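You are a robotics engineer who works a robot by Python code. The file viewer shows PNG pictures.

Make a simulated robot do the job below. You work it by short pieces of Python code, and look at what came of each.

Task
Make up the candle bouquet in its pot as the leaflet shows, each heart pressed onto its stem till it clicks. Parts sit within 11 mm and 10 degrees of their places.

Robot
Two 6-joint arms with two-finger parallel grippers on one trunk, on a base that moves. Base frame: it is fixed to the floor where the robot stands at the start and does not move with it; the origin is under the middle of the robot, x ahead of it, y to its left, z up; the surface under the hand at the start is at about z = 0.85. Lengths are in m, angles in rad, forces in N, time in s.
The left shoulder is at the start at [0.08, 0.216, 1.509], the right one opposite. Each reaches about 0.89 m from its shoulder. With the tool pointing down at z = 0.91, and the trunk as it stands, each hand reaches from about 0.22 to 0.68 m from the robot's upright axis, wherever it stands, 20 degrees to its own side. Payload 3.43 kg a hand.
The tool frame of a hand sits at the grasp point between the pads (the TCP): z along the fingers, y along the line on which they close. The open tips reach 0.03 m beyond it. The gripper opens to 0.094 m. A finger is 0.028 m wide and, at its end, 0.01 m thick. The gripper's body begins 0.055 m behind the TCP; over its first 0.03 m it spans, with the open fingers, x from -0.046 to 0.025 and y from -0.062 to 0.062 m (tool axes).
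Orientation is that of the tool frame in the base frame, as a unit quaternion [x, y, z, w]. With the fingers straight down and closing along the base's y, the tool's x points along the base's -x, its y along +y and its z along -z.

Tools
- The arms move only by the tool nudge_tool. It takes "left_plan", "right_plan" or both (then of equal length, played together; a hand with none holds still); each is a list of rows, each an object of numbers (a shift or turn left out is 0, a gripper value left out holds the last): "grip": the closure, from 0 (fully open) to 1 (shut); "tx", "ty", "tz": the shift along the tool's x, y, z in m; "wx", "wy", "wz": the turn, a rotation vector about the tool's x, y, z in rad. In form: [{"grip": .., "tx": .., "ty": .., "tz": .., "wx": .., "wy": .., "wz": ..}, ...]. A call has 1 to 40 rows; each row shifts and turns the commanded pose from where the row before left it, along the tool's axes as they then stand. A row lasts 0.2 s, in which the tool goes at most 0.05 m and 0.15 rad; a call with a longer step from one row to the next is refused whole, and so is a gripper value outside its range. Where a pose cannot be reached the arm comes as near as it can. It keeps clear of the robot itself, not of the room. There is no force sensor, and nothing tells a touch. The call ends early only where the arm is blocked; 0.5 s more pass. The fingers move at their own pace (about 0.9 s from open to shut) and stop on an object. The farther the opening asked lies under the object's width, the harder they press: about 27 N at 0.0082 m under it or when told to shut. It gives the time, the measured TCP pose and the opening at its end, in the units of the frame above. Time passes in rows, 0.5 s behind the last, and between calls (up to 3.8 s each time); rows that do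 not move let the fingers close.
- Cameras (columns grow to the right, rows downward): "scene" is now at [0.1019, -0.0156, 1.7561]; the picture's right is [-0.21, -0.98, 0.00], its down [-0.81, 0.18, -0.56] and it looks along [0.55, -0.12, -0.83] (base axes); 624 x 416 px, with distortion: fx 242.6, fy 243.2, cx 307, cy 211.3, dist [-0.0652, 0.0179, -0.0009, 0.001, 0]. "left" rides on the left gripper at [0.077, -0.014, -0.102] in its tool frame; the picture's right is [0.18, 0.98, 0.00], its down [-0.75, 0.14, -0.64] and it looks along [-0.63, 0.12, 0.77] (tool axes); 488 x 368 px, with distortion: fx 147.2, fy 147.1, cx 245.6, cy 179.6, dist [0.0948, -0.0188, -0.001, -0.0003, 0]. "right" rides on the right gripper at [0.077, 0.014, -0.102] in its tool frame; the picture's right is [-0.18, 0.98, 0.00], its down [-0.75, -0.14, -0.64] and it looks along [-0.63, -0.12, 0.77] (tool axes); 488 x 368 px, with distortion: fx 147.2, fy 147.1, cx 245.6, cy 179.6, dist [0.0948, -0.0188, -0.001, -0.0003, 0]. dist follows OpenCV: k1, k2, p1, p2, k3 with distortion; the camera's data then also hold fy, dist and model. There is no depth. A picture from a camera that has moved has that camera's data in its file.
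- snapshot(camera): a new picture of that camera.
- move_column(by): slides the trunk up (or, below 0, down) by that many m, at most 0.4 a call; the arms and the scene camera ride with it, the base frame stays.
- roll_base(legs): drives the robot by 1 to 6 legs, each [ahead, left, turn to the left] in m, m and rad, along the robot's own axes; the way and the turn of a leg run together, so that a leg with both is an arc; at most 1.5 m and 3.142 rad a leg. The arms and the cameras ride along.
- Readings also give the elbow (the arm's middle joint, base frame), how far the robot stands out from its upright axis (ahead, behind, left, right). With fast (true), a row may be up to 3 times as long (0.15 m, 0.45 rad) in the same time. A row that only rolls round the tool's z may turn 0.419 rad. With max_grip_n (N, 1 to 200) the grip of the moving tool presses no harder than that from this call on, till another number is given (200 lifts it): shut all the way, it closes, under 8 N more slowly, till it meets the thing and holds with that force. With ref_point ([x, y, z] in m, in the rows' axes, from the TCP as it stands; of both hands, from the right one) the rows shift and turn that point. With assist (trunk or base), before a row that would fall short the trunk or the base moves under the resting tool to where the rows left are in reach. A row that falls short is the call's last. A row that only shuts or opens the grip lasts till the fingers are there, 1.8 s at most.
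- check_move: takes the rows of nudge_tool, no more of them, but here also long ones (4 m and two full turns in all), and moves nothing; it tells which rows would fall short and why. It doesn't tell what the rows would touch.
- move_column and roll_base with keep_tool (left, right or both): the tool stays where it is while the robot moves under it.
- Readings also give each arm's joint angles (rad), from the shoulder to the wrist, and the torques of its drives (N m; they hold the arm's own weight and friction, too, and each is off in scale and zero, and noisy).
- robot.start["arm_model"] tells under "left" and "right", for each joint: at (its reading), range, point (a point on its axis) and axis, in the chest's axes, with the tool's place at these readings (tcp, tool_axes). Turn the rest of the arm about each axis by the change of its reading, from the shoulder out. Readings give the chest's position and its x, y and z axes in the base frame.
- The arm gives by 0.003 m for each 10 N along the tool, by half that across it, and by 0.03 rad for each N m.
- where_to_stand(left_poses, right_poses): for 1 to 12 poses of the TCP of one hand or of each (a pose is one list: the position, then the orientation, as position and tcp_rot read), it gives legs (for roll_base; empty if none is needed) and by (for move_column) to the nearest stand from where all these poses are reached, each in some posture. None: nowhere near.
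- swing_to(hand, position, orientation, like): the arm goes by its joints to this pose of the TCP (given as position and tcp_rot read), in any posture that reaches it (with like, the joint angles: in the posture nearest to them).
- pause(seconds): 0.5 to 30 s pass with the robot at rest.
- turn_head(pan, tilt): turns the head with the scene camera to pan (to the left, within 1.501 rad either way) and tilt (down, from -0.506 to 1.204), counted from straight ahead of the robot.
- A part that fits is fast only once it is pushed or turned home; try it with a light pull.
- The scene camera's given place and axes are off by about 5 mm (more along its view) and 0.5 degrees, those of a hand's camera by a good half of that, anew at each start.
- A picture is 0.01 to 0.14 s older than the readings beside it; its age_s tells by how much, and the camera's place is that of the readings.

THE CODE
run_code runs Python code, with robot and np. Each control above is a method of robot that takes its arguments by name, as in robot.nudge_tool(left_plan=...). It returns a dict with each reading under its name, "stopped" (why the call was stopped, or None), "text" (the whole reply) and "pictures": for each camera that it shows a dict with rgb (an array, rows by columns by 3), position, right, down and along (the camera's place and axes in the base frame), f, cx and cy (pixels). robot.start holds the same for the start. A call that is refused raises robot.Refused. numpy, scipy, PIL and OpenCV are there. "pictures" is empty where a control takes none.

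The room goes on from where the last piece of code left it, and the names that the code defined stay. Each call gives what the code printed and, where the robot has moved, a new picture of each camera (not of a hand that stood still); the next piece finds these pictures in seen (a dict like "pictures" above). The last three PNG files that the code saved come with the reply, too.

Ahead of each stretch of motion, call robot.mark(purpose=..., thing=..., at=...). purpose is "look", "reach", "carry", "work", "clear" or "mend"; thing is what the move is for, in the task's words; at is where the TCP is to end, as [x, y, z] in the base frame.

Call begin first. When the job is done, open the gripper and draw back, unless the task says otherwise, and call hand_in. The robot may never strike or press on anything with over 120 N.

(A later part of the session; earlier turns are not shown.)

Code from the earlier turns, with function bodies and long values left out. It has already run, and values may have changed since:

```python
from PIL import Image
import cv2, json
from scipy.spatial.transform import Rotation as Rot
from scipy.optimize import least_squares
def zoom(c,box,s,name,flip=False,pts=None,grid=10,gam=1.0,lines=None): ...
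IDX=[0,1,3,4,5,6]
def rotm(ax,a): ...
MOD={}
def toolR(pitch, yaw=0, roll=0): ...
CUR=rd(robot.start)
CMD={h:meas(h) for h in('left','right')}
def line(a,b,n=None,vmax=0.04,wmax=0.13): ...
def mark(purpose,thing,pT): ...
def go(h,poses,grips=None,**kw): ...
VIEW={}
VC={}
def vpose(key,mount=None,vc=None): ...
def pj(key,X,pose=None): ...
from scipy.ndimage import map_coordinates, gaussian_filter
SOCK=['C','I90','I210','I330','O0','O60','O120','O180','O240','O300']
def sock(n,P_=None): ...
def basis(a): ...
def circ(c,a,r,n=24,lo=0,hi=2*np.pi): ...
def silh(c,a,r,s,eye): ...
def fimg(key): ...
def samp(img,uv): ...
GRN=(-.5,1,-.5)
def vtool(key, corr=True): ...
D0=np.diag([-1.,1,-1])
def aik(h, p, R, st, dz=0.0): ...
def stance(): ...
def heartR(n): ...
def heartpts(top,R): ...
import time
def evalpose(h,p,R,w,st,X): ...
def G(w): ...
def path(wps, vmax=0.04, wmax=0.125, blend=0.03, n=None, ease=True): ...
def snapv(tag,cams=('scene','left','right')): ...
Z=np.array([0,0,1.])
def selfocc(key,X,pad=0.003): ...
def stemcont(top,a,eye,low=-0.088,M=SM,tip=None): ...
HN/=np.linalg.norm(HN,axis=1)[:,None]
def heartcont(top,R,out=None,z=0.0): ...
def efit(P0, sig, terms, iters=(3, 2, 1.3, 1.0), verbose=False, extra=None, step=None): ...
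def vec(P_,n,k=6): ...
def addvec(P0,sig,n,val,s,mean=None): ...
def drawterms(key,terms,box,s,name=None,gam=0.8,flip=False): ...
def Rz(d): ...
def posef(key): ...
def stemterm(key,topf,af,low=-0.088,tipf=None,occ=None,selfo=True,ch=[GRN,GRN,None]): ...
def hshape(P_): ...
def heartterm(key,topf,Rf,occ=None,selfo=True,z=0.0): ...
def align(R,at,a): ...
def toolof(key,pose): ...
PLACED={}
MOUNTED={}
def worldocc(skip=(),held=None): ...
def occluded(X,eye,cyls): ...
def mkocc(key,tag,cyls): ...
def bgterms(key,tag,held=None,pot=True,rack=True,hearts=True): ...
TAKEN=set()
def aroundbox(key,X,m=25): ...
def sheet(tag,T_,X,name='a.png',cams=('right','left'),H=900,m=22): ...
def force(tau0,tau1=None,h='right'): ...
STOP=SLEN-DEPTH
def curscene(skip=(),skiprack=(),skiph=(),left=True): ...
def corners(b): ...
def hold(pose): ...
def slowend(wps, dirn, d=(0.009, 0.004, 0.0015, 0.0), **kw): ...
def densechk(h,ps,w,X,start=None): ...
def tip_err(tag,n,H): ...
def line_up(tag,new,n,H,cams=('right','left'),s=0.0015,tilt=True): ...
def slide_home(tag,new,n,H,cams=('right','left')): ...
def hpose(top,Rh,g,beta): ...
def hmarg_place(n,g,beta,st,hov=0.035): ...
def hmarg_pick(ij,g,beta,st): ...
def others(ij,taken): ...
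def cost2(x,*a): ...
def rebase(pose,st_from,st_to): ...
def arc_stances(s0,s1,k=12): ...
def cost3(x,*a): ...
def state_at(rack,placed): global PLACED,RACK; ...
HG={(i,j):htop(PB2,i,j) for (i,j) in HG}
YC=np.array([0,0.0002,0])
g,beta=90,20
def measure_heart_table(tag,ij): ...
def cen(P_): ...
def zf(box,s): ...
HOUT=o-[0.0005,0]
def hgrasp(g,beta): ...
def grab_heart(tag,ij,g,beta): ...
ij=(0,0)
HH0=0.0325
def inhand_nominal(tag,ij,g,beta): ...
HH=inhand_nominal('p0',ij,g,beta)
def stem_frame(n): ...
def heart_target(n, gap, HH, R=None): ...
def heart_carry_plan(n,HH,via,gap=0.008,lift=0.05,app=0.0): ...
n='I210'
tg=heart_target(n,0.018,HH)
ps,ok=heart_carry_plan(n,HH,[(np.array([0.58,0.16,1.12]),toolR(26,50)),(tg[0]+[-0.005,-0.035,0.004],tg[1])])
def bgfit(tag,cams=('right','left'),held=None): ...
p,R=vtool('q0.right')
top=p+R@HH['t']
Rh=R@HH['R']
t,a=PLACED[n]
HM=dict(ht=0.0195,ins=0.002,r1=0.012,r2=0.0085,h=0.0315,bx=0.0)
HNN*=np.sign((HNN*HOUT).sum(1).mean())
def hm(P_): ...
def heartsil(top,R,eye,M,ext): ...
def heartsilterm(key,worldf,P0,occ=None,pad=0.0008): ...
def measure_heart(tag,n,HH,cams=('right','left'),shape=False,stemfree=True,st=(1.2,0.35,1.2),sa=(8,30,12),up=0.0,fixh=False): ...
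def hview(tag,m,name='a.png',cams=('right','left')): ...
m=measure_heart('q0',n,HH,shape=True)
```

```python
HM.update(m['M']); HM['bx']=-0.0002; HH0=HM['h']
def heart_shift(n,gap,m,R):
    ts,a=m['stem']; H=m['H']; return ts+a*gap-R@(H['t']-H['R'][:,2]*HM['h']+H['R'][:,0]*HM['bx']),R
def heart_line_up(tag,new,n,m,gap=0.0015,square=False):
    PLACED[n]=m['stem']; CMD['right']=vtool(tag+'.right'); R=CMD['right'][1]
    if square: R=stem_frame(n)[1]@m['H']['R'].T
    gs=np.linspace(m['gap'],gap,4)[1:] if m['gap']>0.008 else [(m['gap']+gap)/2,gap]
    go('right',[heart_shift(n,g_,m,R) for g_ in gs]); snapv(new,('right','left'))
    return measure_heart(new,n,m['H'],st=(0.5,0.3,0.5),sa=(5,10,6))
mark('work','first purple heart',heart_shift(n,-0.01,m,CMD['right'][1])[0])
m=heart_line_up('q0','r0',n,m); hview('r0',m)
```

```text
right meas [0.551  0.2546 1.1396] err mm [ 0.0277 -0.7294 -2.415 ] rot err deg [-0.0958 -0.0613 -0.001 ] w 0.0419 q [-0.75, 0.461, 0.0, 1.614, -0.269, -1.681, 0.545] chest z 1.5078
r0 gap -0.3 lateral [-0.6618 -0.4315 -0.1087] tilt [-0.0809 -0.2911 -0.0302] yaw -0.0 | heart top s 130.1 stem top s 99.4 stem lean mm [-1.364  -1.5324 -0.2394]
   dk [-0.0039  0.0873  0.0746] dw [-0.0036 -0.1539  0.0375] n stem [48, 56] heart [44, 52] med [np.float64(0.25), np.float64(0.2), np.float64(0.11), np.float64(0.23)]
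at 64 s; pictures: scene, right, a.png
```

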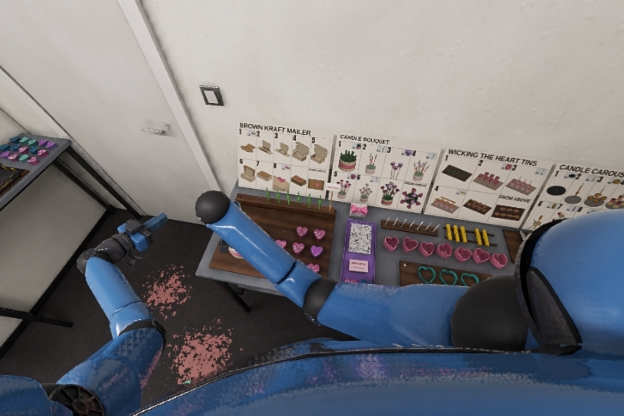

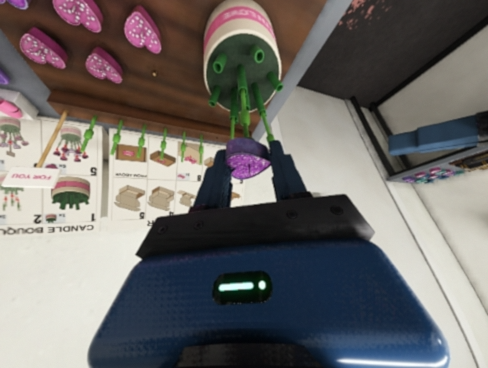

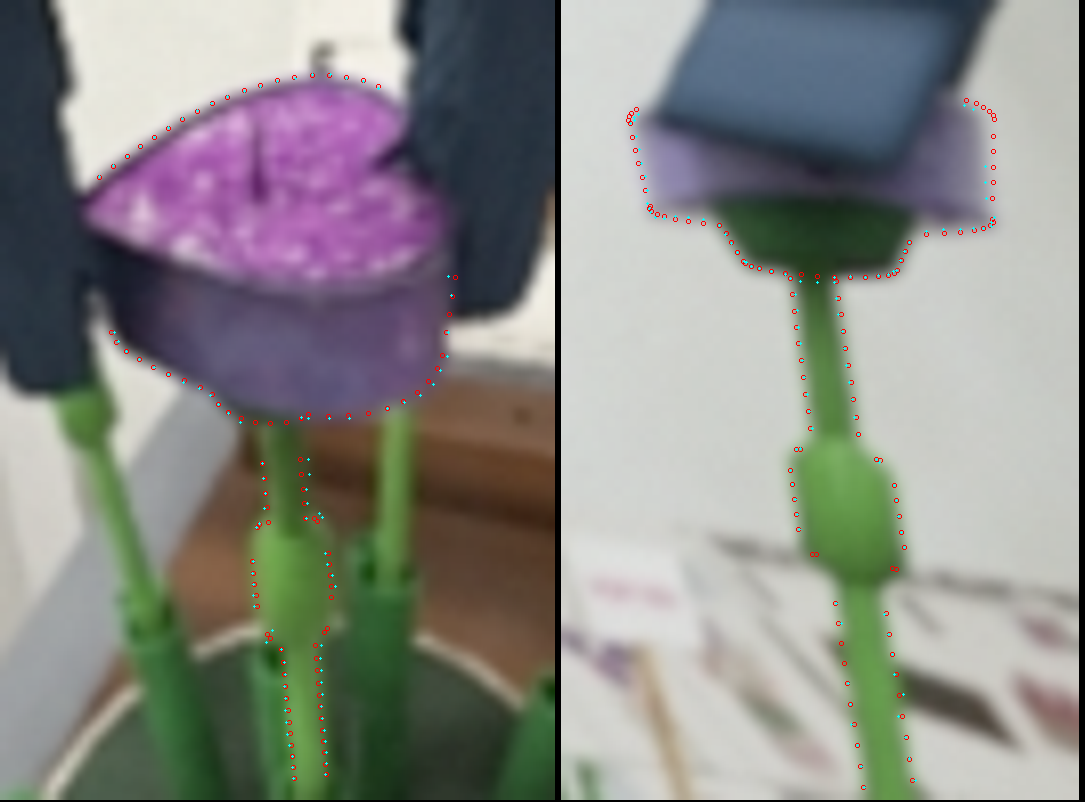

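```python
CMD['right']=vtool('r0.right'); Rk=CMD['right'][1]; m0=m; tau0=np.array(CUR['right_joint torques']); PLACED[n]=m['stem']
def press_to(gaps,new,m,**kw):
    go('right',[heart_shift(n,g_,m0,Rk) for g_ in gaps]); F=force(tau0); print('F',F,'axial %.1f'%(F@m0['stem'][1]),CUR['right_joint torques'])
    snapv(new,('right','left')); return measure_heart(new,n,m['H'],st=(0.7,0.3,0.7),sa=(5,20,6),**kw)
m=press_to((-0.001,-0.004,-0.007),'s0a',m)
```

```text
right meas [0.5532 0.256  1.1323] err mm [ 1.3674 -0.0261 -1.4531] rot err deg [-0.1819 -0.1031 -0.1814] w 0.0419 q [-0.747, 0.456, 0.0, 1.602, -0.267, -1.662, 0.548] chest z 1.5078
F [-2.2797 -1.8156  1.66  ] axial 2.0 [-0.55, 20.17, 0.49, 9.54, -0.26, 0.59, 0.11]
s0a gap -7.5 lateral [ 0.3492 -0.2045  0.0268] tilt [-0.1324 -0.329  -0.0403] yaw -0.1 | heart top s 123.2 stem top s 99.6 stem lean mm [-1.5428 -1.9538 -0.2844]
   dk [0.0034 0.0842 0.1672] dw [-0.0321 -0.2246  0.1231] n stem [45, 51] heart [46, 50] med [np.float64(0.2), np.float64(0.2), np.float64(0.12), np.float64(0.24)]
at 65 s; pictures: scene, right
```

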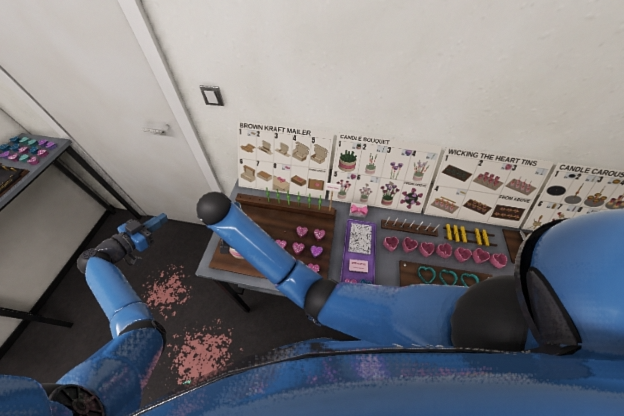

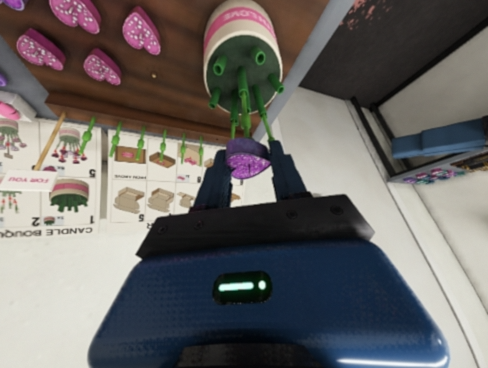

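```python
m=press_to((-0.009,-0.011),'s0b',m)
m=press_to((-0.014,),'s0c',m)
hview('s0c',m)
```

```text
right meas [0.552  0.256  1.1308] err mm [-0.2173 -0.2772  1.0095] rot err deg [ 0.0325 -0.2728 -0.1529] w 0.0419 q [-0.747, 0.454, 0.0, 1.595, -0.269, -1.649, 0.55] chest z 1.5083
F [-1.6505 -1.4039 -2.6752] axial -2.4 [-0.36, 17.96, 0.4, 7.94, -0.12, 0.36, 0.07]
s0b gap -9.0 lateral [ 0.1684 -0.078   0.0143] tilt [-0.5575 -0.9509 -0.1283] yaw -0.2 | heart top s 121.3 stem top s 99.3 stem lean mm [-1.0333 -0.951  -0.1684]
   dk [ 0.0176 -0.0145 -0.0401] dw [ 0.0034 -0.0219  0.0807] n stem [44, 51] heart [46, 49] med [np.float64(0.29), np.float64(0.19), np.float64(0.12), np.float64(0.28)]
right meas [0.5515 0.256  1.1304] err mm [-1.1053 -0.5185  3.5815] rot err deg [ 0.1719 -0.4815 -0.2624] w 0.0419 q [-0.749, 0.452, 0.0, 1.593, -0.272, -1.642, 0.553] chest z 1.5084
F [-1.2792 -0.5836 -9.7086] axial -9.4 [-0.39, 14.43, 0.19, 5.28, 0.26, -0.09, 0.15]
s0c gap -9.4 lateral [-0.0656  0.2548  0.0097] tilt [-1.0695 -1.1903 -0.2031] yaw -0.3 | heart top s 120.7 stem top s 99.1 stem lean mm [-1.1047 -1.1023 -0.1853]
   dk [ 0.0303 -0.0061  0.0497] dw [-0.023  -0.282   0.0602] n stem [39, 51] heart [46, 50] med [np.float64(0.28), np.float64(0.11), np.float64(0.1), np.float64(0.24)]
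at 66 s; pictures: scene, a.png
```

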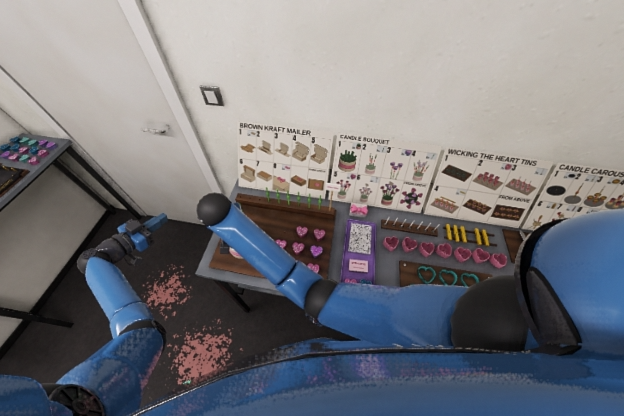

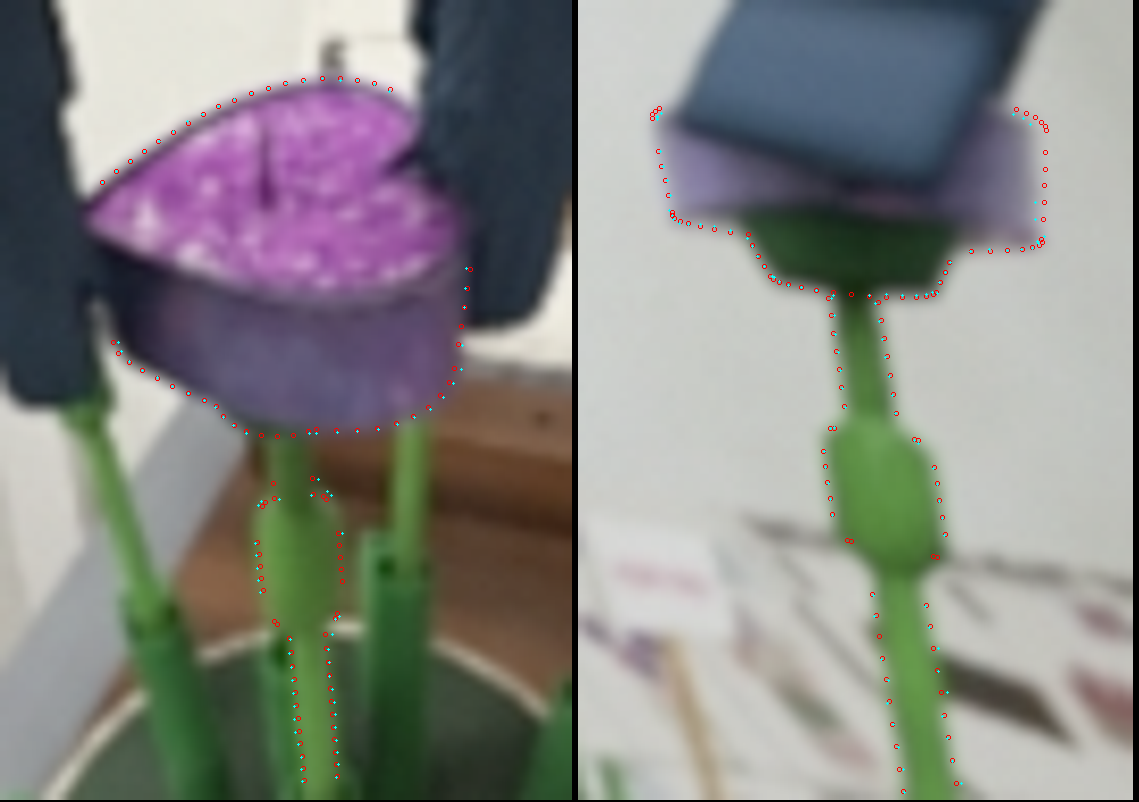

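```python
m=press_to((-0.016,-0.0178),'s0d',m)
```

```text
right meas [0.5534 0.2555 1.13  ] err mm [ 0.3176 -1.2398  6.946 ] rot err deg [ 0.3265 -0.6526 -0.016 ] w 0.0419 q [-0.747, 0.456, 0.0, 1.588, -0.271, -1.639, 0.552] chest z 1.5077
F [  1.122    0.9948 -19.2637] axial -19.3 [0.66, 9.74, -0.3, 1.99, 0.7, -0.37, 0.04]
s0d gap -9.4 lateral [ 0.0308 -0.0366  0.0012] tilt [-0.8702 -1.3387 -0.188 ] yaw -0.3 | heart top s 120.5 stem top s 98.9 stem lean mm [-1.1903 -0.8134 -0.1766]
   dk [ 0.0155  0.0045 -0.1131] dw [-0.0049  0.2764  0.0452] n stem [41, 50] heart [45, 46] med [np.float64(0.18), np.float64(0.15), np.float64(0.1), np.float64(0.19)]
at 67 s; pictures: scene
```

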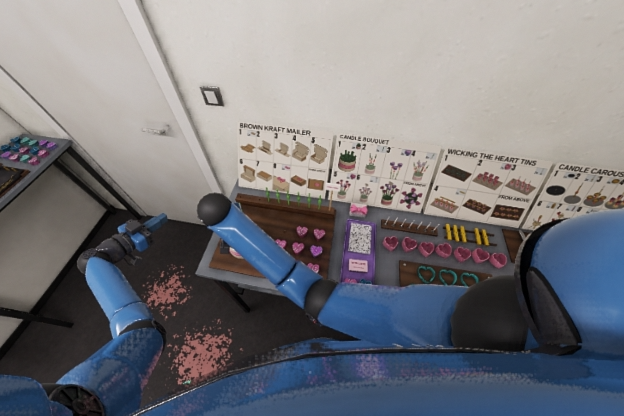

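```python
m=press_to((-0.013,-0.009,-0.0065,-0.004),'s0e',m,stemfree=3.0,up=0.003)
hview('s0e',m)
```

```text
right meas [0.5535 0.2555 1.1378] err mm [ 2.0196 -0.2257  1.0749] rot err deg [-0.047  -0.0625 -0.2613] w 0.0419 q [-0.745, 0.463, 0.0, 1.606, -0.265, -1.67, 0.545] chest z 1.508
F [ 0.2446 -0.5127 -1.4964] axial -1.5 [0.13, 20.16, 0.15, 7.92, -0.56, 0.41, 0.0]
s0e gap -9.1 lateral [-0.054  -0.0132 -0.0066] tilt [-0.8837 -1.1202 -0.1681] yaw -0.4 | heart top s 126.7 stem top s 104.8 stem lean mm [ 0.0013 -1.2622 -0.0778]
   dk [ 0.0248  0.0236 -0.0603] dw [ 0.0052 -0.0327  0.0584] n stem [43, 53] heart [45, 48] med [np.float64(0.22), np.float64(0.19), np.float64(0.12), np.float64(0.21)]
at 68 s; pictures: scene, right, a.png
```

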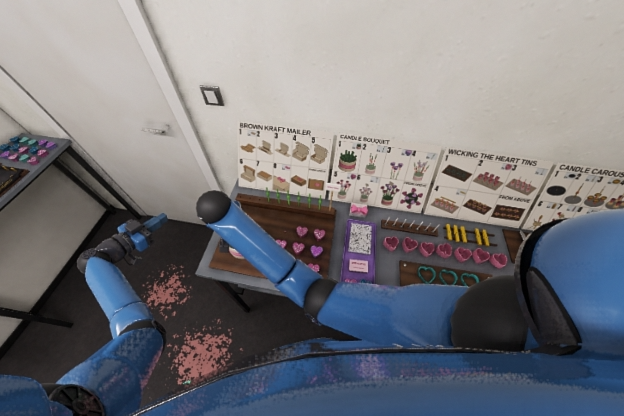

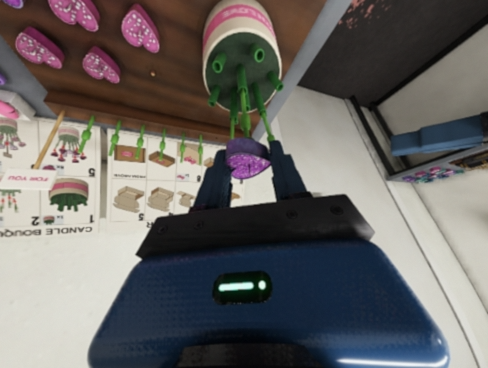

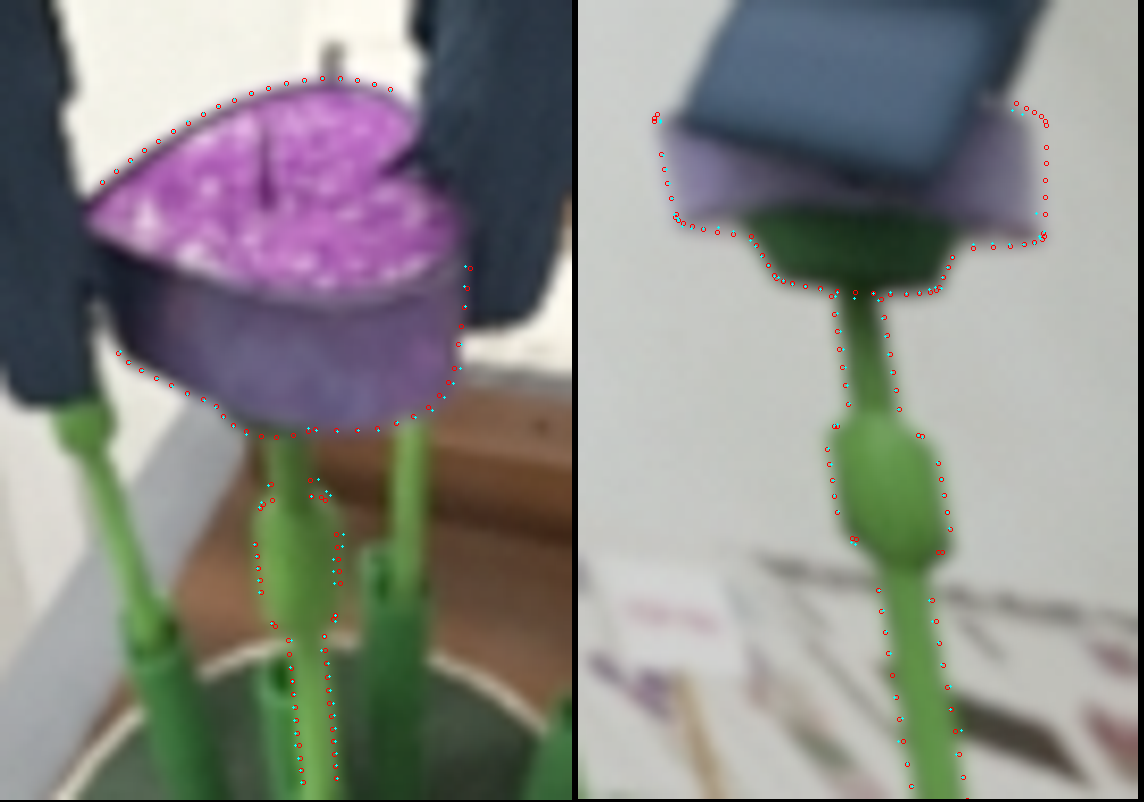

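```python
SH=0.1205; GAP=-0.0094
def seat_pose(n,m,R,extra=0.001):
    c,a=sock(n); ts,aa=m0['stem']; H=m['H']; return heart_shift(n,GAP-extra,m0,R)
seat=seat_pose(n,m,Rk)
MOUNTED[n]=(m0['stem'][0]+m0['stem'][1]*(GAP+HM['h']),stem_frame(n)[1])
nxt=(2,1); g,beta=-90,20; HP=hpose(HG[nxt],np.eye(3),g,beta); a=PLACED[n][1]
st=stance()
print([ (nn,hmarg_place(nn,-90,20,st,0.03)) for nn in('I90','I330')],[(k,hmarg_pick(k,-90,20,st)) for k in((2,1),(1,2))])
ps=slowend([seat,(seat[0]-Rk[:,2]*0.04,Rk),(np.array([0.52,0.16,1.14]),toolR(24,-5)),(np.array([0.53,0.085,1.03]),toolR(20,-70)),(HP[0]-HP[1][:,2]*0.06,HP[1]),HP],-HP[1][:,2],d=(0.008,0.003,0.0),blend=0.02)
e=densechk('right',ps,0.058,curscene(),seat); print([aik('right',*p_,st)[0][6].round(2) for p_ in ps])
```

```text
[('I90', np.float64(0.3235738139300397)), ('I330', np.float64(0.1512837846465973))] [((2, 1), np.float64(0.2851535008578372)), ((1, 2), np.float64(0.3297405252607737))]
right 23 rows; clr [ 7  8 13 10 10 18 35 46 51 48 44 45 44 46 34 22 14  9 16  7  7  7  7] 
  marg [ 0.29  0.21  0.16  0.12  0.07  0.03  0.   -0.01 -0.02 -0.03 -0.04 -0.04 -0.05 -0.05 -0.05 -0.04 -0.01  0.04  0.11  0.2   0.24  0.27  0.28]
[np.float64(0.54), np.float64(0.61), np.float64(0.71), np.float64(0.81), np.float64(0.92), np.float64(1.02), np.float64(1.13), np.float64(1.24), np.float64(1.36), np.float64(1.48), np.float64(1.6), np.float64(1.72), np.float64(1.83), np.float64(1.95), np.float64(2.06), np.float64(2.19), np.float64(2.32), np.float64(2.46), np.float64(2.53), np.float64(2.53), np.float64(2.53), np.float64(2.54), np.float64(2.54)]
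at 68 s; pictures: none, as the robot has not moved
```

```python
def afk(h,q,st):
    sg=1 if h=='left' else -1; Rb=Rz(st[2]); R1=rotm([0,0,1],sg*q[0]); R2=R1@rotm([0,-1,0],q[1]); R4=R2@rotm([0,-1,0],q[3])
    W=np.array([0.0796,0.2156*sg,0])+R2@[0.037,0,-0.3622]+R4@[-0.037,0,-0.3176]
    R=R4@rotm([0,0,1],sg*q[4])@rotm([0,-1,0],q[5])@rotm([0,0,1],sg*q[6])@D0
    return np.array([st[0],st[1],1.5085])+Rb@(W+0.205*R[:,2]),Rb@R
def jvia(A_,B_,k=6,h='right',bulge=None):
    st=stance(); qa,qb=aik(h,*A_,st)[0],aik(h,*B_,st)[0]; out=[]
    for x in np.arange(1,k)/k:
        p,R=afk(h,qa+(qb-qa)*x,st); out.append((p+(0 if bulge is None else np.array(bulge)*np.sin(np.pi*x)),R))
    return [A_]+out+[B_]
def leanR(lean,az,yaw):
    # fingers leaned by lean deg toward azimuth az, with the hand's front at yaw
    return align(toolR(0,yaw),np.array([0,0,1.]),np.array([np.sin(np.radians(lean))*np.cos(np.radians(az)),np.sin(np.radians(lean))*np.sin(np.radians(az)),-np.cos(np.radians(lean))]))
print(afk('right',aik('right',*seat,st)[0],st)[0]-seat[0])
A_=(seat[0]-Rk[:,2]*0.045,Rk); M_=(np.array([0.535,0.15,1.11]),leanR(24,50,-15)); B_=(HP[0]-HP[1][:,2]*0.06,HP[1])
ps=slowend([seat,A_]+jvia(M_,B_)+[HP],-HP[1][:,2],d=(0.008,0.003,0.0),blend=0.02,wmax=0.14)
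e=densechk('right',ps,0.058,curscene(),seat); print(np.array([p_[0] for p_ in ps])[::2])
```

```text
[0. 0. 0.]
right 23 rows; clr [ 7  9 13  7  2  3 19 34 44 44 39 39 38 31 19 15  6  7 15  7  7  7  7] 
  marg [0.3  0.22 0.22 0.22 0.22 0.24 0.25 0.27 0.27 0.25 0.23 0.22 0.2  0.19 0.17 0.16 0.14 0.12 0.14 0.2  0.24 0.27 0.28]
[[0.5447 0.2518 1.1474]
 [0.5347 0.2225 1.1558]
 [0.5348 0.1917 1.1364]
 [0.535  0.161  1.1169]
 [0.5377 0.1467 1.0875]
 [0.5402 0.1394 1.0548]
 [0.5407 0.1291 1.025 ]
 [0.5391 0.1159 0.9983]
 [0.5358 0.1002 0.9752]
 [0.5322 0.0789 0.9381]
 [0.5322 0.0689 0.9107]
 [0.5322 0.0662 0.9032]]
at 68 s; pictures: none, as the robot has not moved
```

```python
from scipy.spatial import cKDTree
from scipy.optimize import minimize
def transfer(A_,B_,w,X,held=None,want=0.022,h='right',mq=0.10,verbose=True,init=None):
    st=stance(); qa,qb=aik(h,*A_,st)[0],aik(h,*B_,st)[0]; kd=cKDTree(X); ts=np.linspace(0,1,19)[:,None]
    Xs=X[::1]
    def cl(p,R):
        c=evalpose(h,p,R,w,st,Xs)
        return c[0],(c[1] if held is None else min(c[1],kd.query(p+held@R.T)[0].min()))
    ea,eb=cl(*A_),cl(*B_); t1=ts[:,0]
    need=np.minimum(want,np.minimum(ea[1]+t1*0.15,eb[1]+(1-t1)*0.15)); needq=min(mq,ea[0],eb[0])
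    def poses(x):
        c1=qa+(qb-qa)/3; c2=qa+(qb-qa)*2/3; c1[IDX]+=x[:6]; c2[IDX]+=x[6:]
        Q=(1-ts)**3*qa+3*(1-ts)**2*ts*c1+3*(1-ts)*ts**2*c2+ts**3*qb; return Q,[afk(h,q,st) for q in Q]
    def res(x):
        Q,ps=poses(x); e=np.array([cl(*p) for p in ps[1:-1]]); Pp=np.array([p[0] for p in ps]); m=MOD[h]['rng']
        mg=np.minimum(np.minimum(Q-m[:,0],m[:,1]-Q)[:,IDX].min(1),Q[:,3]-0.45)[1:-1]
        return np.r_[np.maximum(0,need[1:-1]-e[:,1])*300,np.maximum(0,needq-mg)*30,np.diff(Pp,axis=0).ravel()*8,np.diff(Q[:,IDX],axis=0).ravel()*1.2]
    best=None
    for x0 in [np.zeros(12),np.tile([0,0.1,0.25,0,-0.2,0],2)]+([init] if init is not None else []):
        r=least_squares(res,x0+1e-3,diff_step=None,max_nfev=25,x_scale=0.1)
        if best is None or r.cost<best.cost: best=r
        if np.abs(best.fun[:34]).max()<0.6: break
    if verbose: print('transfer cost %.2f worst %.2f'%(best.cost,np.abs(best.fun[:34]).max()),'ends',np.round(ea,3),np.round(eb,3))
    ps=poses(best.x)[1]; ps[0]=A_; ps[-1]=B_; return ps
t0=time.time()
A_=(seat[0]-Rk[:,2]*0.04,Rk); B_=(HP[0]-HP[1][:,2]*0.045,HP[1])
ps=slowend([seat]+transfer(A_,B_,0.058,curscene())+[HP],-HP[1][:,2],d=(0.008,0.003,0.0),blend=0.015,wmax=0.14); print(time.time()-t0)
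e=densechk('right',ps,0.058,curscene(),seat); print(np.array([p_[0] for p_ in ps])[::2])
```

```text
transfer cost 0.44 worst 0.26 ends [0.233 0.018] [0.157 0.023]
15.719277620315552
right 21 rows; clr [ 7  9 20 20 20 21 24 20 22 23 23 27 31 24 25 22 16  7  7  7  7] 
  marg [0.3  0.19 0.15 0.12 0.1  0.1  0.1  0.1  0.11 0.12 0.13 0.14 0.15 0.17 0.17 0.17 0.17 0.2  0.24 0.27 0.28]
[[0.5446 0.2517 1.1477]
 [0.506  0.2251 1.1463]
 [0.5039 0.1978 1.117 ]
 [0.5182 0.1708 1.0849]
 [0.5373 0.143  1.0512]
 [0.5543 0.115  1.0173]
 [0.5639 0.0899 0.9855]
 [0.5602 0.0744 0.9591]
 [0.5324 0.0789 0.9384]
 [0.5322 0.0689 0.9107]
 [0.5322 0.0662 0.9032]]
at 68 s; pictures: none, as the robot has not moved
```

```python
mark('work','first purple heart',seat[0])
go('right',[heart_shift(n,-0.0075,m0,Rk),seat,hold(seat)],[None,None,G(0.059)])
snapv('u0',('right','left'))
def fit_mounted(tag,n,cams=('right','left'),view=True,name='a.png'):
    keys=[tag+'.'+c for c in cams]; P0={};sig={}
    for k in keys: addvec(P0,sig,k,VC.get(k,np.zeros(6)),[1.5,1.5,1.5,3,3,3],np.zeros(6))
    T_=[]
    for k in keys: T_+=bgterms(k,tag)
    P0,_=efit(P0,sig,T_,iters=(3.5,2,1.3))
    for k in keys: VC[k]=vec(P0,k)
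    c,a0=sock(n); b1,b2=basis(a0); t0,R0_=MOUNTED[n]; a1=R0_[:,2]
    addvec(P0,sig,'b',np.zeros(6),[15,15,0.4,0.4,1.5,80]); addvec(P0,sig,'w',np.zeros(3),[15,15,0.1])
    def world(P_):
        a=a1+b1*P_['b0']*1e-3+b2*P_['b1']*1e-3; a/=np.linalg.norm(a)
        return t0-a1*(SH+0.015)+b1*P_['b2']*1e-3+b2*P_['b3']*1e-3+a*(SH+0.015+P_['b4']*1e-3),align(R0_,Z,a)@Rot.from_rotvec(vec(P_,'w',3)+[0,0,P_['b5']*1e-3]).as_matrix(),a
    potcy=[(*sock(m),0.0065,-0.07,0.0) for m in SOCK]; S_=[]
    for k in keys:
        S_.append(stemterm(k,lambda P_:world(P_)[0]-world(P_)[2]*(SH-STOP),lambda P_:world(P_)[2],low=-0.093,occ=mkocc(k,tag,worldocc([n])+potcy+[(t0,a1,0.0115,-0.034,0)])))
        S_.append(heartsilterm(k,lambda P_:world(P_)[:2],P0,occ=mkocc(k,tag,worldocc([n,'h'+n]))))
    Pd,SG=efit(P0,sig,T_+S_,iters=(3,2,1.3,1.0)); th,Rh,a=world(Pd)
    yaw=np.degrees(np.arctan2(Rh[:,0]@heartR(n)[:,1],Rh[:,0]@heartR(n)[:,0]))
    print(tag,n,'top s %.1f'%((th-c)@a0*1e3),'lean',(th-c-a0*((th-c)@a0))*1e3,'yaw %.1f +-%.1f'%(yaw,np.degrees(SG['b5']*1e-3)),'tilt %.1f'%np.degrees(np.arccos(Rh[:,2]@a0)),[len(t['r']) for t in S_])
    MOUNTED[n]=(th,Rh); PLACED[n]=(th-a*(SH-STOP),a)
    if view: sheet(tag,S_,np.r_[heartcont(th,Rh)[0],[th-a*0.09]],name=name,H=600,m=10,cams=cams)
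fit_mounted('u0',n)
mark('reach','second purple heart',HP[0])
go('right',ps)
snapv('p1',('right','left'))
top,Rh,T_=measure_heart_table('p1',nxt); print('wanted',(HG[nxt]-HP[0])@HP[1]*1e3)
```

```text
right meas [0.5546 0.2556 1.1298] err mm [ 2.4383 -0.574  -0.5849] rot err deg [-0.047  -0.0625 -0.2613] w 0.0587 q [-0.745, 0.457, 0.0, 1.592, -0.265, -1.651, 0.548] chest z 1.508
u0 I210 top s 120.8 lean [-3.4129 -3.93   -0.6048] yaw 1.1 +-0.8 tilt 1.8 [38, 55, 50, 52]
right meas [0.5347 0.0652 0.9018] err mm [ 2.5201 -0.9977 -1.4297] rot err deg [-0.0304 -0.3687 -0.0729] w 0.0587 q [-0.562, 0.316, 0.0, 1.115, -0.206, -1.717, 2.534] chest z 1.508
p1 vc [-2.9489  0.123   0.0862 -1.4362 -1.0632  0.4642] d [ 0.0992  0.4248 -0.0068] yaw 1.0 top in tool [-1.6884  0.3244 10.6271] n 35 med 0.26
wanted [-1.7101  0.7    11.3015]
at 74 s; pictures: scene, right, a.png
```

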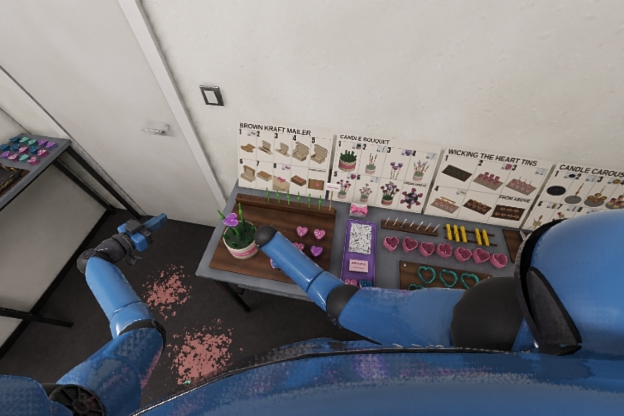

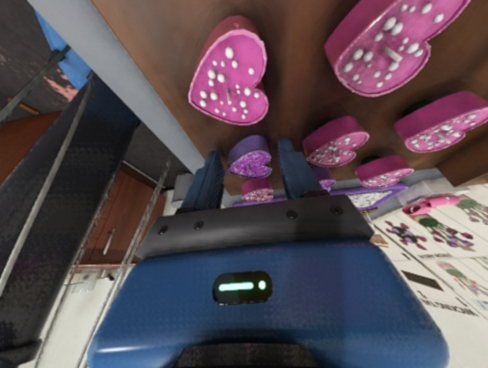

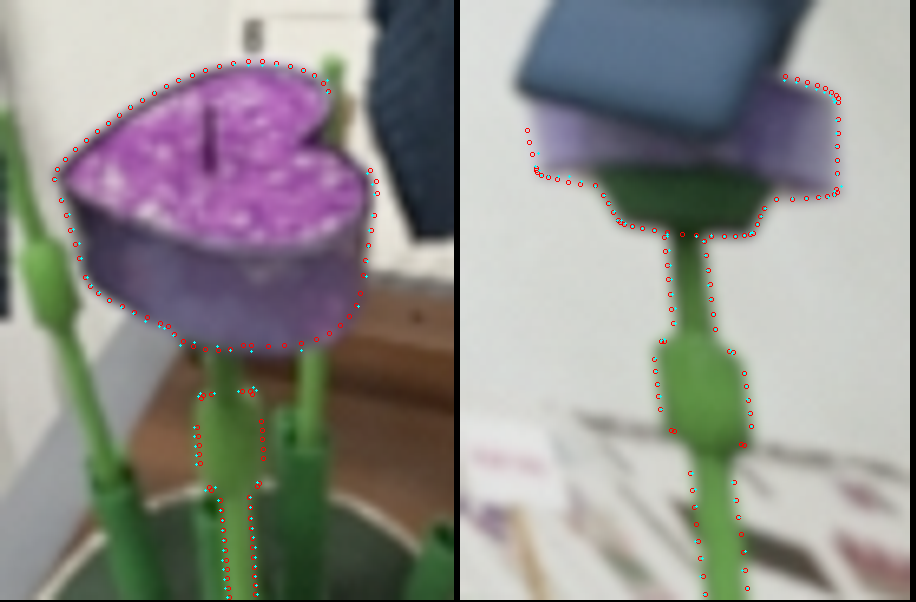

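```python
fit_mounted('p1','I210',cams=('left',),view=False)
def grab_heart(tag,ij,g,beta,measured=None):
    p,R=vtool(tag+'.right'); CMD['right']=(p,R); q=hpose(HG[ij],Rz(0.2),g,beta)
    go('right',[q,hold(q)],[None,1.0]); snapv(tag+'c',('right',)); TAKEN.add(ij)
    k=tag+'c.right'; Pq={};sq={}; addvec(Pq,sq,k,np.zeros(6),[1,1,1,2,2,2]); Tq=bgterms(k,tag+'c',[(HG[ij],Z,0.026,-0.03,0.002)]); Pq,_=efit(Pq,sq,Tq,iters=(3.5,2,1.3)); VC[k]=vec(Pq,k)
    CMD['right']=vtool(k); H=inhand_nominal(tag,ij,g,beta); print('vc',VC[k]*1e3,'held',H['t']*1e3,'w',CUR['right_grip_width']); return H
def heart_carry_plan(n,HH,gap=0.007,lift=0.04,high=0.018):
    tgt=heart_target(n,gap,HH); p0,R0c=CMD['right']; a=PLACED[n][1]; X=curscene()
    hp=np.r_[heartpts(HH['t'],HH['R']),HH['t']+circ(np.array([0,0,-HH0]),Z,0.009,8)[0]@HH['R'].T]
    A_=(p0+[0,0,lift],R0c); B_=(tgt[0]+a*high,tgt[1])
    ps=path([CMD['right']]+transfer(A_,B_,0.042,X,held=hp,want=0.02)+[(tgt[0]+a*0.011,tgt[1])],blend=0.012,vmax=0.035,wmax=0.14)+[(tgt[0]+a*x,tgt[1]) for x in(0.006,0.003,0.001,0.0)]
    e=densechk('right',ps,0.042,X,CMD['right']); pp=[CMD['right']]+ps
    dense=[q for a_,b_ in zip(pp[:-1],pp[1:]) for q in line(a_,b_,n=3)]; kd=cKDTree(X)
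    sc=np.array([kd.query(p+hp@R.T)[0].min() for p,R in dense]).reshape(-1,3).min(1); print('  heart',np.round(sc*1e3).astype(int))
    return ps,(e[:,1].min()>0.008 and e[:,0].min()>0.03 and sc[:-4].min()>0.010)
mark('reach','second purple heart',HP[0])
HH=grab_heart('p1',nxt,g,beta)
def lean_guess(n,d=0.002):
    c,a=sock(n); e=np.array([a[0],a[1],0]); e=e-a*(e@a); e/=np.linalg.norm(e); aa=a+e*d/(STOP+0.015); aa/=np.linalg.norm(aa); PLACED[n]=(c-a*0.015+aa*(STOP+0.015),aa)
n='I90'; lean_guess('I90'); lean_guess('I330')
ps,ok=heart_carry_plan(n,HH); print(ok)
```

```text
p1 I210 top s 121.5 lean [-2.2092 -6.4546 -0.6329] yaw -1.7 +-1.2 tilt 1.9 [48, 78]
right meas [0.5333 0.065  0.9028] err mm [ 1.1014 -1.2244 -0.4297] rot err deg [ 0.0261  0.1777 -0.1104] w 0.0419 q [-0.559, 0.318, 0.0, 1.115, -0.197, -1.723, 2.527] chest z 1.508
vc [-1.4769 -0.8678 -0.5095 -1.1676  0.878  -0.6309] held [-1.6248  0.7    10.8994] w 0.0419
transfer cost 0.75 worst 0.01 ends [0.149 0.029] [0.321 0.026]
right 29 rows; clr [22 23 31 32 27 27 24 20 19 20 19 18 23 26 32 22 20 23 31 39 46 48 44 38 32 29 26 25 24] 
  marg [0.22 0.15 0.15 0.14 0.14 0.14 0.14 0.14 0.14 0.14 0.14 0.14 0.14 0.15 0.15 0.16 0.17 0.18 0.2  0.21 0.23 0.25 0.27 0.29 0.32 0.34 0.35 0.35 0.36]
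  heart [27 27 35 37 40 44 53 66 73 84 82 79 67 54 43 33 29 29 29 33 37 41 37 27 19 14 12 10  9]
True
at 75 s; pictures: scene, right
```

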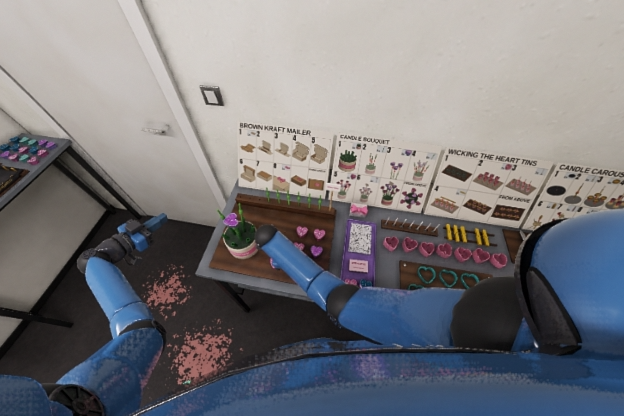

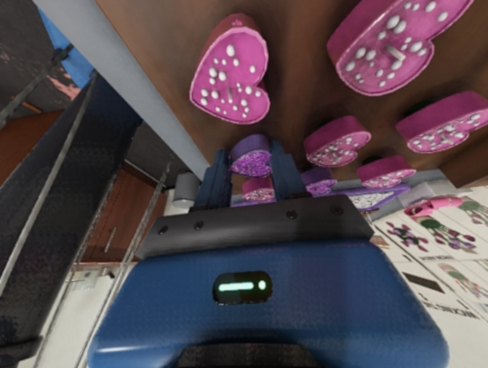

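```python
mark('carry','second purple heart',heart_target(n,GAP,HH)[0])
go('right',ps)
snapv('q1',('right','left'))
m=measure_heart('q1',n,HH); hview('q1',m)
```

```text
right meas [0.5977 0.3247 1.1486] err mm [ 0.6055 -2.1881  1.3246] rot err deg [ 0.11   -0.2093 -0.3529] w 0.0419 q [-0.611, 0.862, 0.0, 0.976, 0.108, -1.655, -0.538] chest z 1.508
q1 gap 8.8 lateral [-0.1878  0.0255 -0.0021] tilt [-0.3992 -3.0421  0.4216] yaw -0.6 | heart top s 138.9 stem top s 99.0 stem lean mm [ 1.0412  1.8005 -0.2207]
   dk [ 1.6754  0.0321 -1.1694] dw [-0.0756 -3.0566  0.1959] n stem [58, 61] heart [46, 47] med [np.float64(0.29), np.float64(0.2), np.float64(0.19), np.float64(0.2)]
at 81 s; pictures: scene, right, a.png
```

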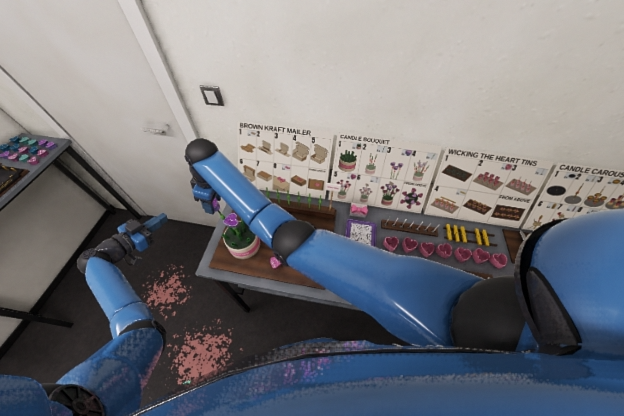

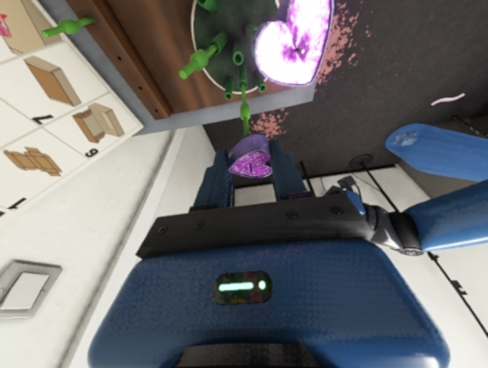

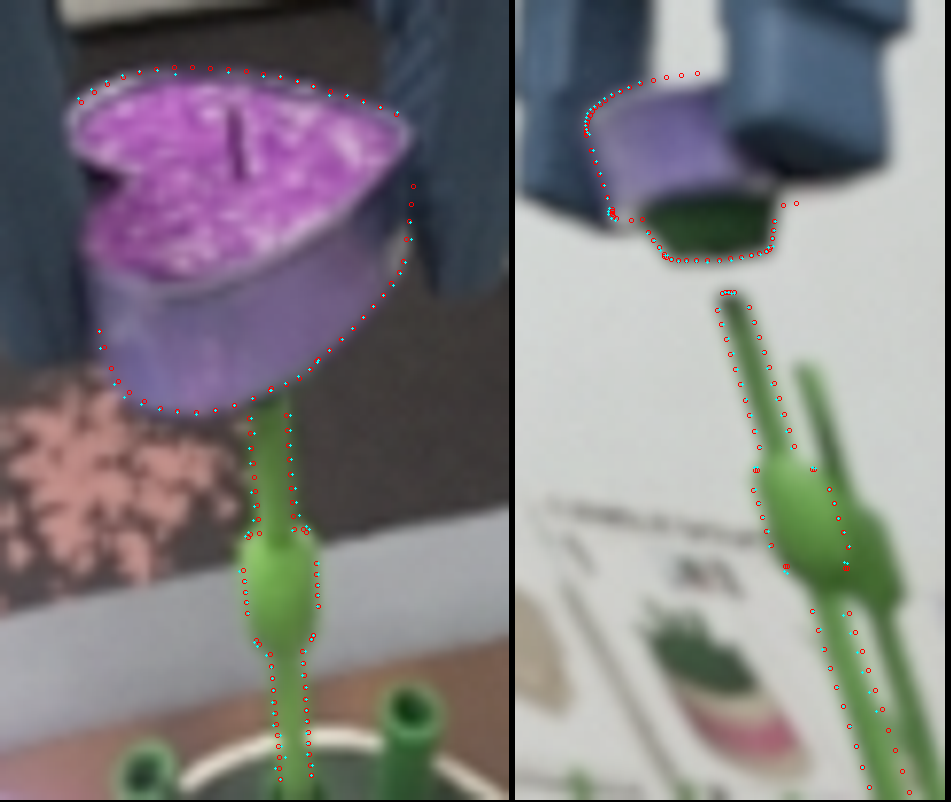

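```python
ims=[]
for k,H in(('p1.right',None),('p1c.right',HH),('q1.right',HH),('q1.right',m['H'])):
    p,R=vtool(k); top,Rh=(HG[nxt],Rz(0.2)) if H is None else (p+R@H['t'],R@H['R'])
    X=np.r_[heartcont(top,Rh)[0],heartcont(top,Rh,HOUT*(1-HM['ins']/0.022),-HM['ht'])[0][::2],[top+Rh[:,2]*s for s in(-0.003,0,0.003,0.006)]]
    ims.append(np.array(zoom(VIEW[k]['rgb'],(222,126,282,186),12,'a.png',gam=0.6,pts=pj(k,X),grid=0,flip=True)))
Image.fromarray(np.vstack([np.hstack(ims[:2]),np.hstack(ims[2:])])).save('a.png')
```

```text
at 81 s; pictures: a.png
```

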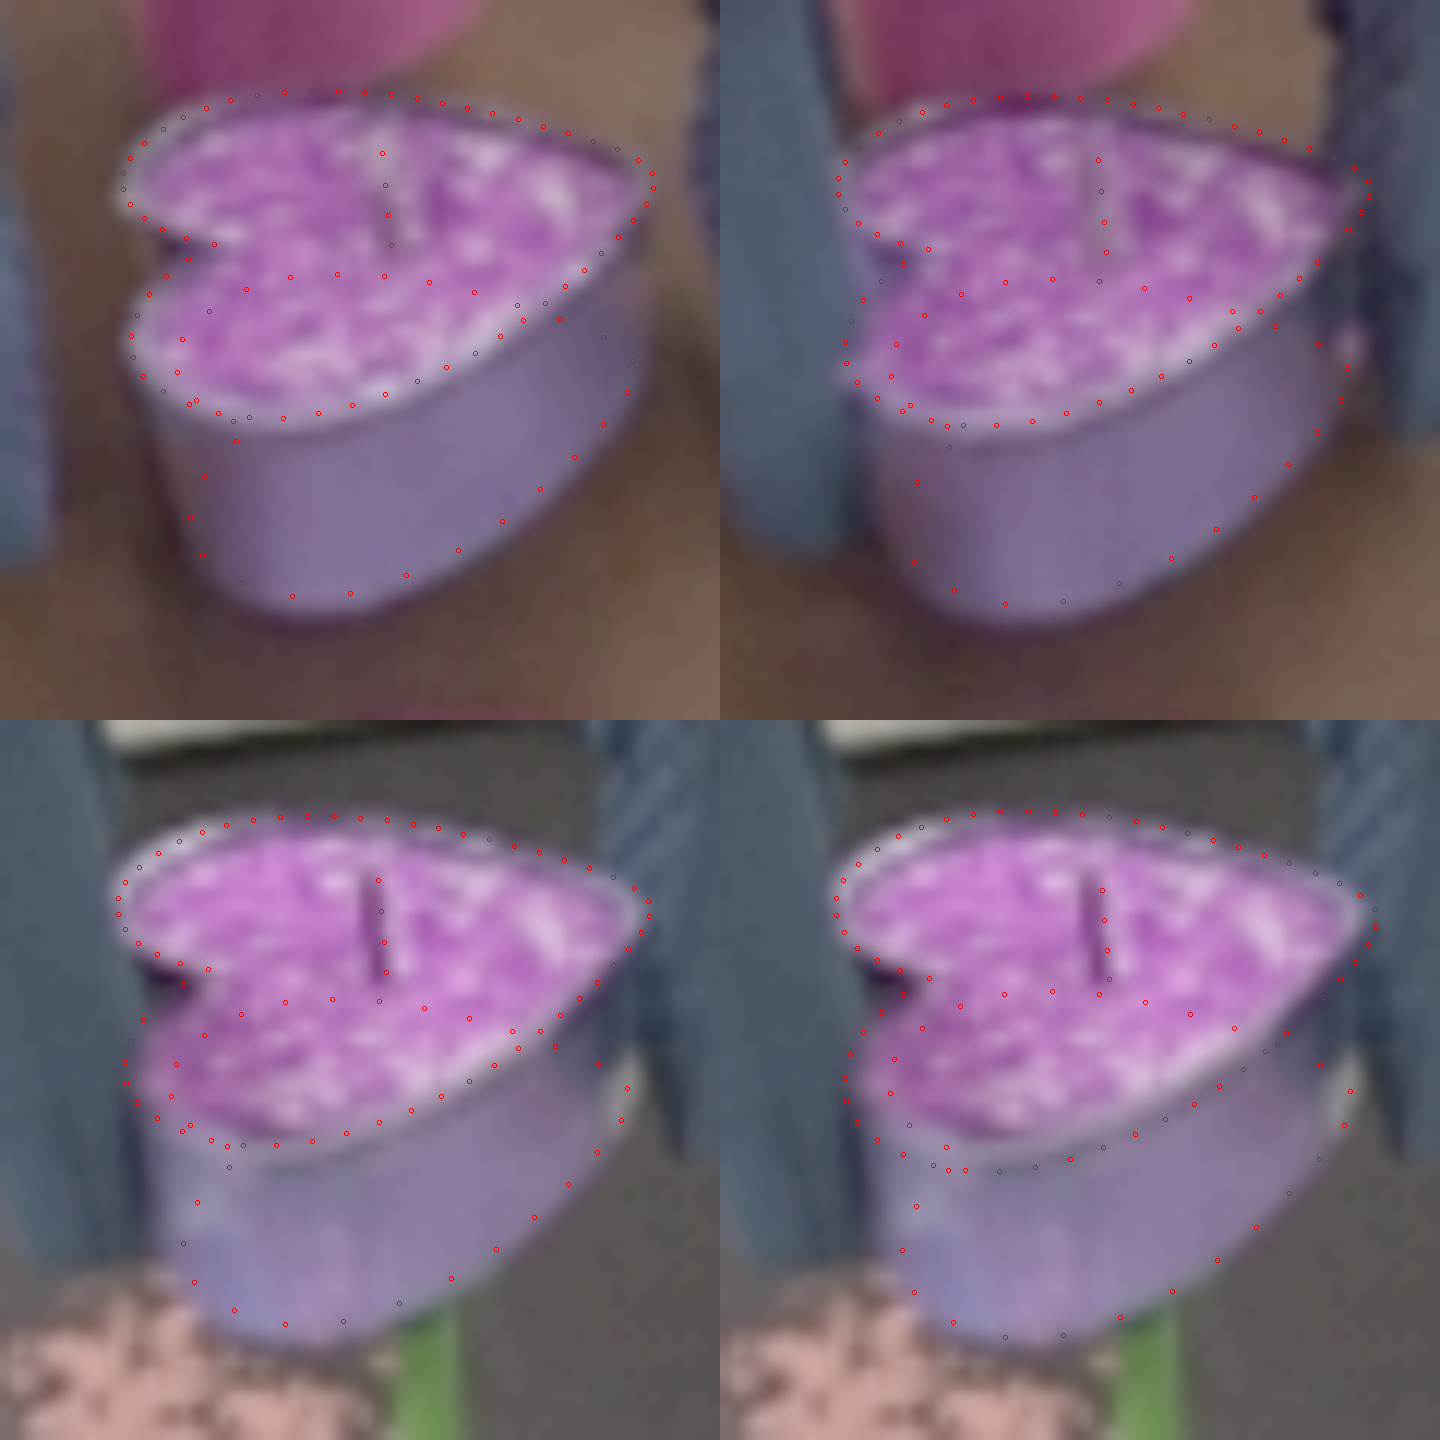

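```python
def limg(key):
    v=VIEW[key]
    if 'l' not in v: v['l']=gaussian_filter(((v['rgb']/255.)**2.2).astype(np.float32),(0.5,0.5,0))
    return v['l']
def edges(key,X,Tn,rng=2.0,pose=None,w=None,sign=0):
    uv=pj(key,X,pose); t=pj(key,X+Tn*1e-4,pose)-uv; t/=np.linalg.norm(t,axis=1)[:,None]+1e-12; n=np.c_[t[:,1],-t[:,0]]
    s=np.arange(-rng-1,rng+1.01,0.1); lin=(w!=GRN); img=limg(key) if lin else fimg(key)
    I=sum(samp(img,uv[:,None]+n[:,None]*s[None,:,None]+t[:,None]*k) for k in(-0.6,0,0.6))/3
    if lin: I=I*(255/2.2*np.maximum(I.mean((1,2)),0.004)**(1/2.2-1))[:,None,None]
    G_=gaussian_filter(I,(0,5,0),order=(0,1,0),mode='nearest')*10
    G_=np.linalg.norm(G_,axis=2) if w is None else np.abs(G_@np.array(w,float))
    G_=G_[:,10:-10]; s=s[10:-10]; i=G_.argmax(1); m=G_[np.arange(len(G_)),i]; H,W=img.shape[:2]
    ok=(i>0)&(i<len(s)-1)&(uv[:,0]>2)&(uv[:,0]<W-3)&(uv[:,1]>2)&(uv[:,1]<H-3)
    return uv+n*s[i][:,None],n,m,ok
def heartsil(top,R,eye,M,ext):
    O_=M.get('out',HOUT); bot=O_*(1-M['ins']/0.022); a=R[:,2]; Xs=[];Ts=[]
    for o_,z in((O_,0),(bot,-M['ht'])):
        X,T=heartcont(top,R,o_,z); Xs.append(X);Ts.append(T)
    for j in ext:
        f=np.linspace(0.2,0.8,5)[:,None]; A_,B_=Xs[0][j],Xs[1][j]; Xs.append(A_+(B_-A_)*f); Ts.append(np.tile((B_-A_)/np.linalg.norm(B_-A_),(5,1)))
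    c0=top+R[:,0]*M['bx']; s=np.linspace(0.25,0.85,5); S=np.array([silh(c0,a,M['r1']+(M['r2']-M['r1'])*x,[-M['ht']-(M['h']-M['ht'])*x],eye)[0] for x in s])
    for k in(0,1):
        d=S[-1,k]-S[0,k]; Xs.append(S[:,k]); Ts.append(np.tile(d/np.linalg.norm(d),(5,1)))
    t=np.linspace(0,2*np.pi,28,endpoint=False)[:,None]
    Xs.append(c0-a*M['h']+M['r2']*(np.cos(t)*R[:,0]+np.sin(t)*R[:,1])); Ts.append(-np.sin(t)*R[:,0]+np.cos(t)*R[:,1])
    return np.concatenate(Xs),np.concatenate(Ts)
def hm(P_):
    M=dict(HM)
    for k in HM:
        if 'h_'+k in P_: M[k]=P_['h_'+k]*1e-3
    M['out']=hshape(P_); return M
HM={k:v for k,v in HM.items() if k!='out'}
P0={};sig={};T_=[]; ks={'p0.right':[],'p1.right':[(0,0)],'start.right':[],'s2.right':[]}
for k in ks: addvec(P0,sig,k,VC[k],[1,1,1,2,2,2],np.zeros(6))
for i in range(9): P0['hs%d'%i]=0; sig['hs%d'%i]=0.5
for k in('ht','ins'): P0['h_'+k]=HM[k]*1e3; sig['h_'+k]=2
for ij_ in HG: addvec(P0,sig,'d%d%d'%ij_,np.zeros(3),[0.3,0.3,0.1])
for k,gone in ks.items():
    for ij_ in HG:
        if ij_ in gone: continue
        wf=lambda P_,ij_=ij_:(HG[ij_]+vec(P_,'d%d%d'%ij_,3),Rz(0.2))
        oth=[(HG[o],Z,0.0235,-0.02,0.001) for o in HG if o!=ij_ and o not in gone]
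        occ=lambda X,eye,oth=oth:occluded(X,eye,oth)
        if selfocc(k,HG[ij_][None])[0]: continue
        T_.append(heartsilterm(k,wf,P0,occ=occ,pad=0.002)); T_[-1]['w']=T_[-1]['w']*(np.arange(len(T_[-1]['w']))<2*len(HOUT)+10)
        T_.append(heartterm(k,lambda P_,wf=wf:wf(P_)[0],lambda P_:Rz(0.2),occ=occ)); T_[-1]['w']=0.5
    T_+=bgterms(k,'none',pot=False,hearts=False)
def cen(P_): o=hshape(P_); return np.array([(o[:,0].max()+o[:,0].min()+0.001)*1e3/0.05])
Pd,SG=efit(P0,sig,T_,iters=(2,1.5,1.0),extra=cen)
print([round(Pd['hs%d'%i],2) for i in range(9)],Pd['h_ht'],SG['h_ht'],Pd['h_ins'],SG['h_ins'],{k:vec(Pd,'d%d%d'%k,3)*1e3 for k in HG})
for k in ks: print(k,vec(Pd,k)*1e3)
drawterms('p1.right',T_,(180,0,488,200),4.5,'a.png',flip=True); drawterms('p0.right',T_,(160,0,488,200),4.5,'b.png',flip=True);
```

```text
[np.float64(-0.17), np.float64(-0.23), np.float64(-0.18), np.float64(-0.21), np.float64(-0.21), np.float64(-0.23), np.float64(-0.2), np.float64(-0.16), np.float64(-0.01)] 20.259162938296647 0.1331354227930567 1.4439660969306582 0.07268940096418731 {(0, 0): array([-0.0944, -0.1959, -0.0074]), (0, 1): array([-0.2567, -0.03  ,  0.0024]), (0, 2): array([-0.1749, -0.0186, -0.0286]), (1, 0): array([-0.1176, -0.023 , -0.0093]), (1, 1): array([-0.1078,  0.0788, -0.0402]), (1, 2): array([-0.077 ,  0.1692,  0.0139]), (2, 0): array([ 0.0579, -0.1735,  0.0515]), (2, 1): array([ 0.0035, -0.124 , -0.005 ]), (2, 2): array([ 0.0506,  0.1811, -0.0384])}
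p0.right [-1.0674  0.5788  1.0045  2.0308  2.6011  1.3528]
p1.right [-2.8398 -0.0314  0.6289 -0.838  -0.6751 -0.0754]
start.right [-0.0199  0.3783  1.1145 -1.6083 -1.0391 -1.926 ]
s2.right [ 0.1197 -0.1522  0.4904 -0.7102  1.5028  0.0562]
at 81 s; pictures: a.png, b.png
```

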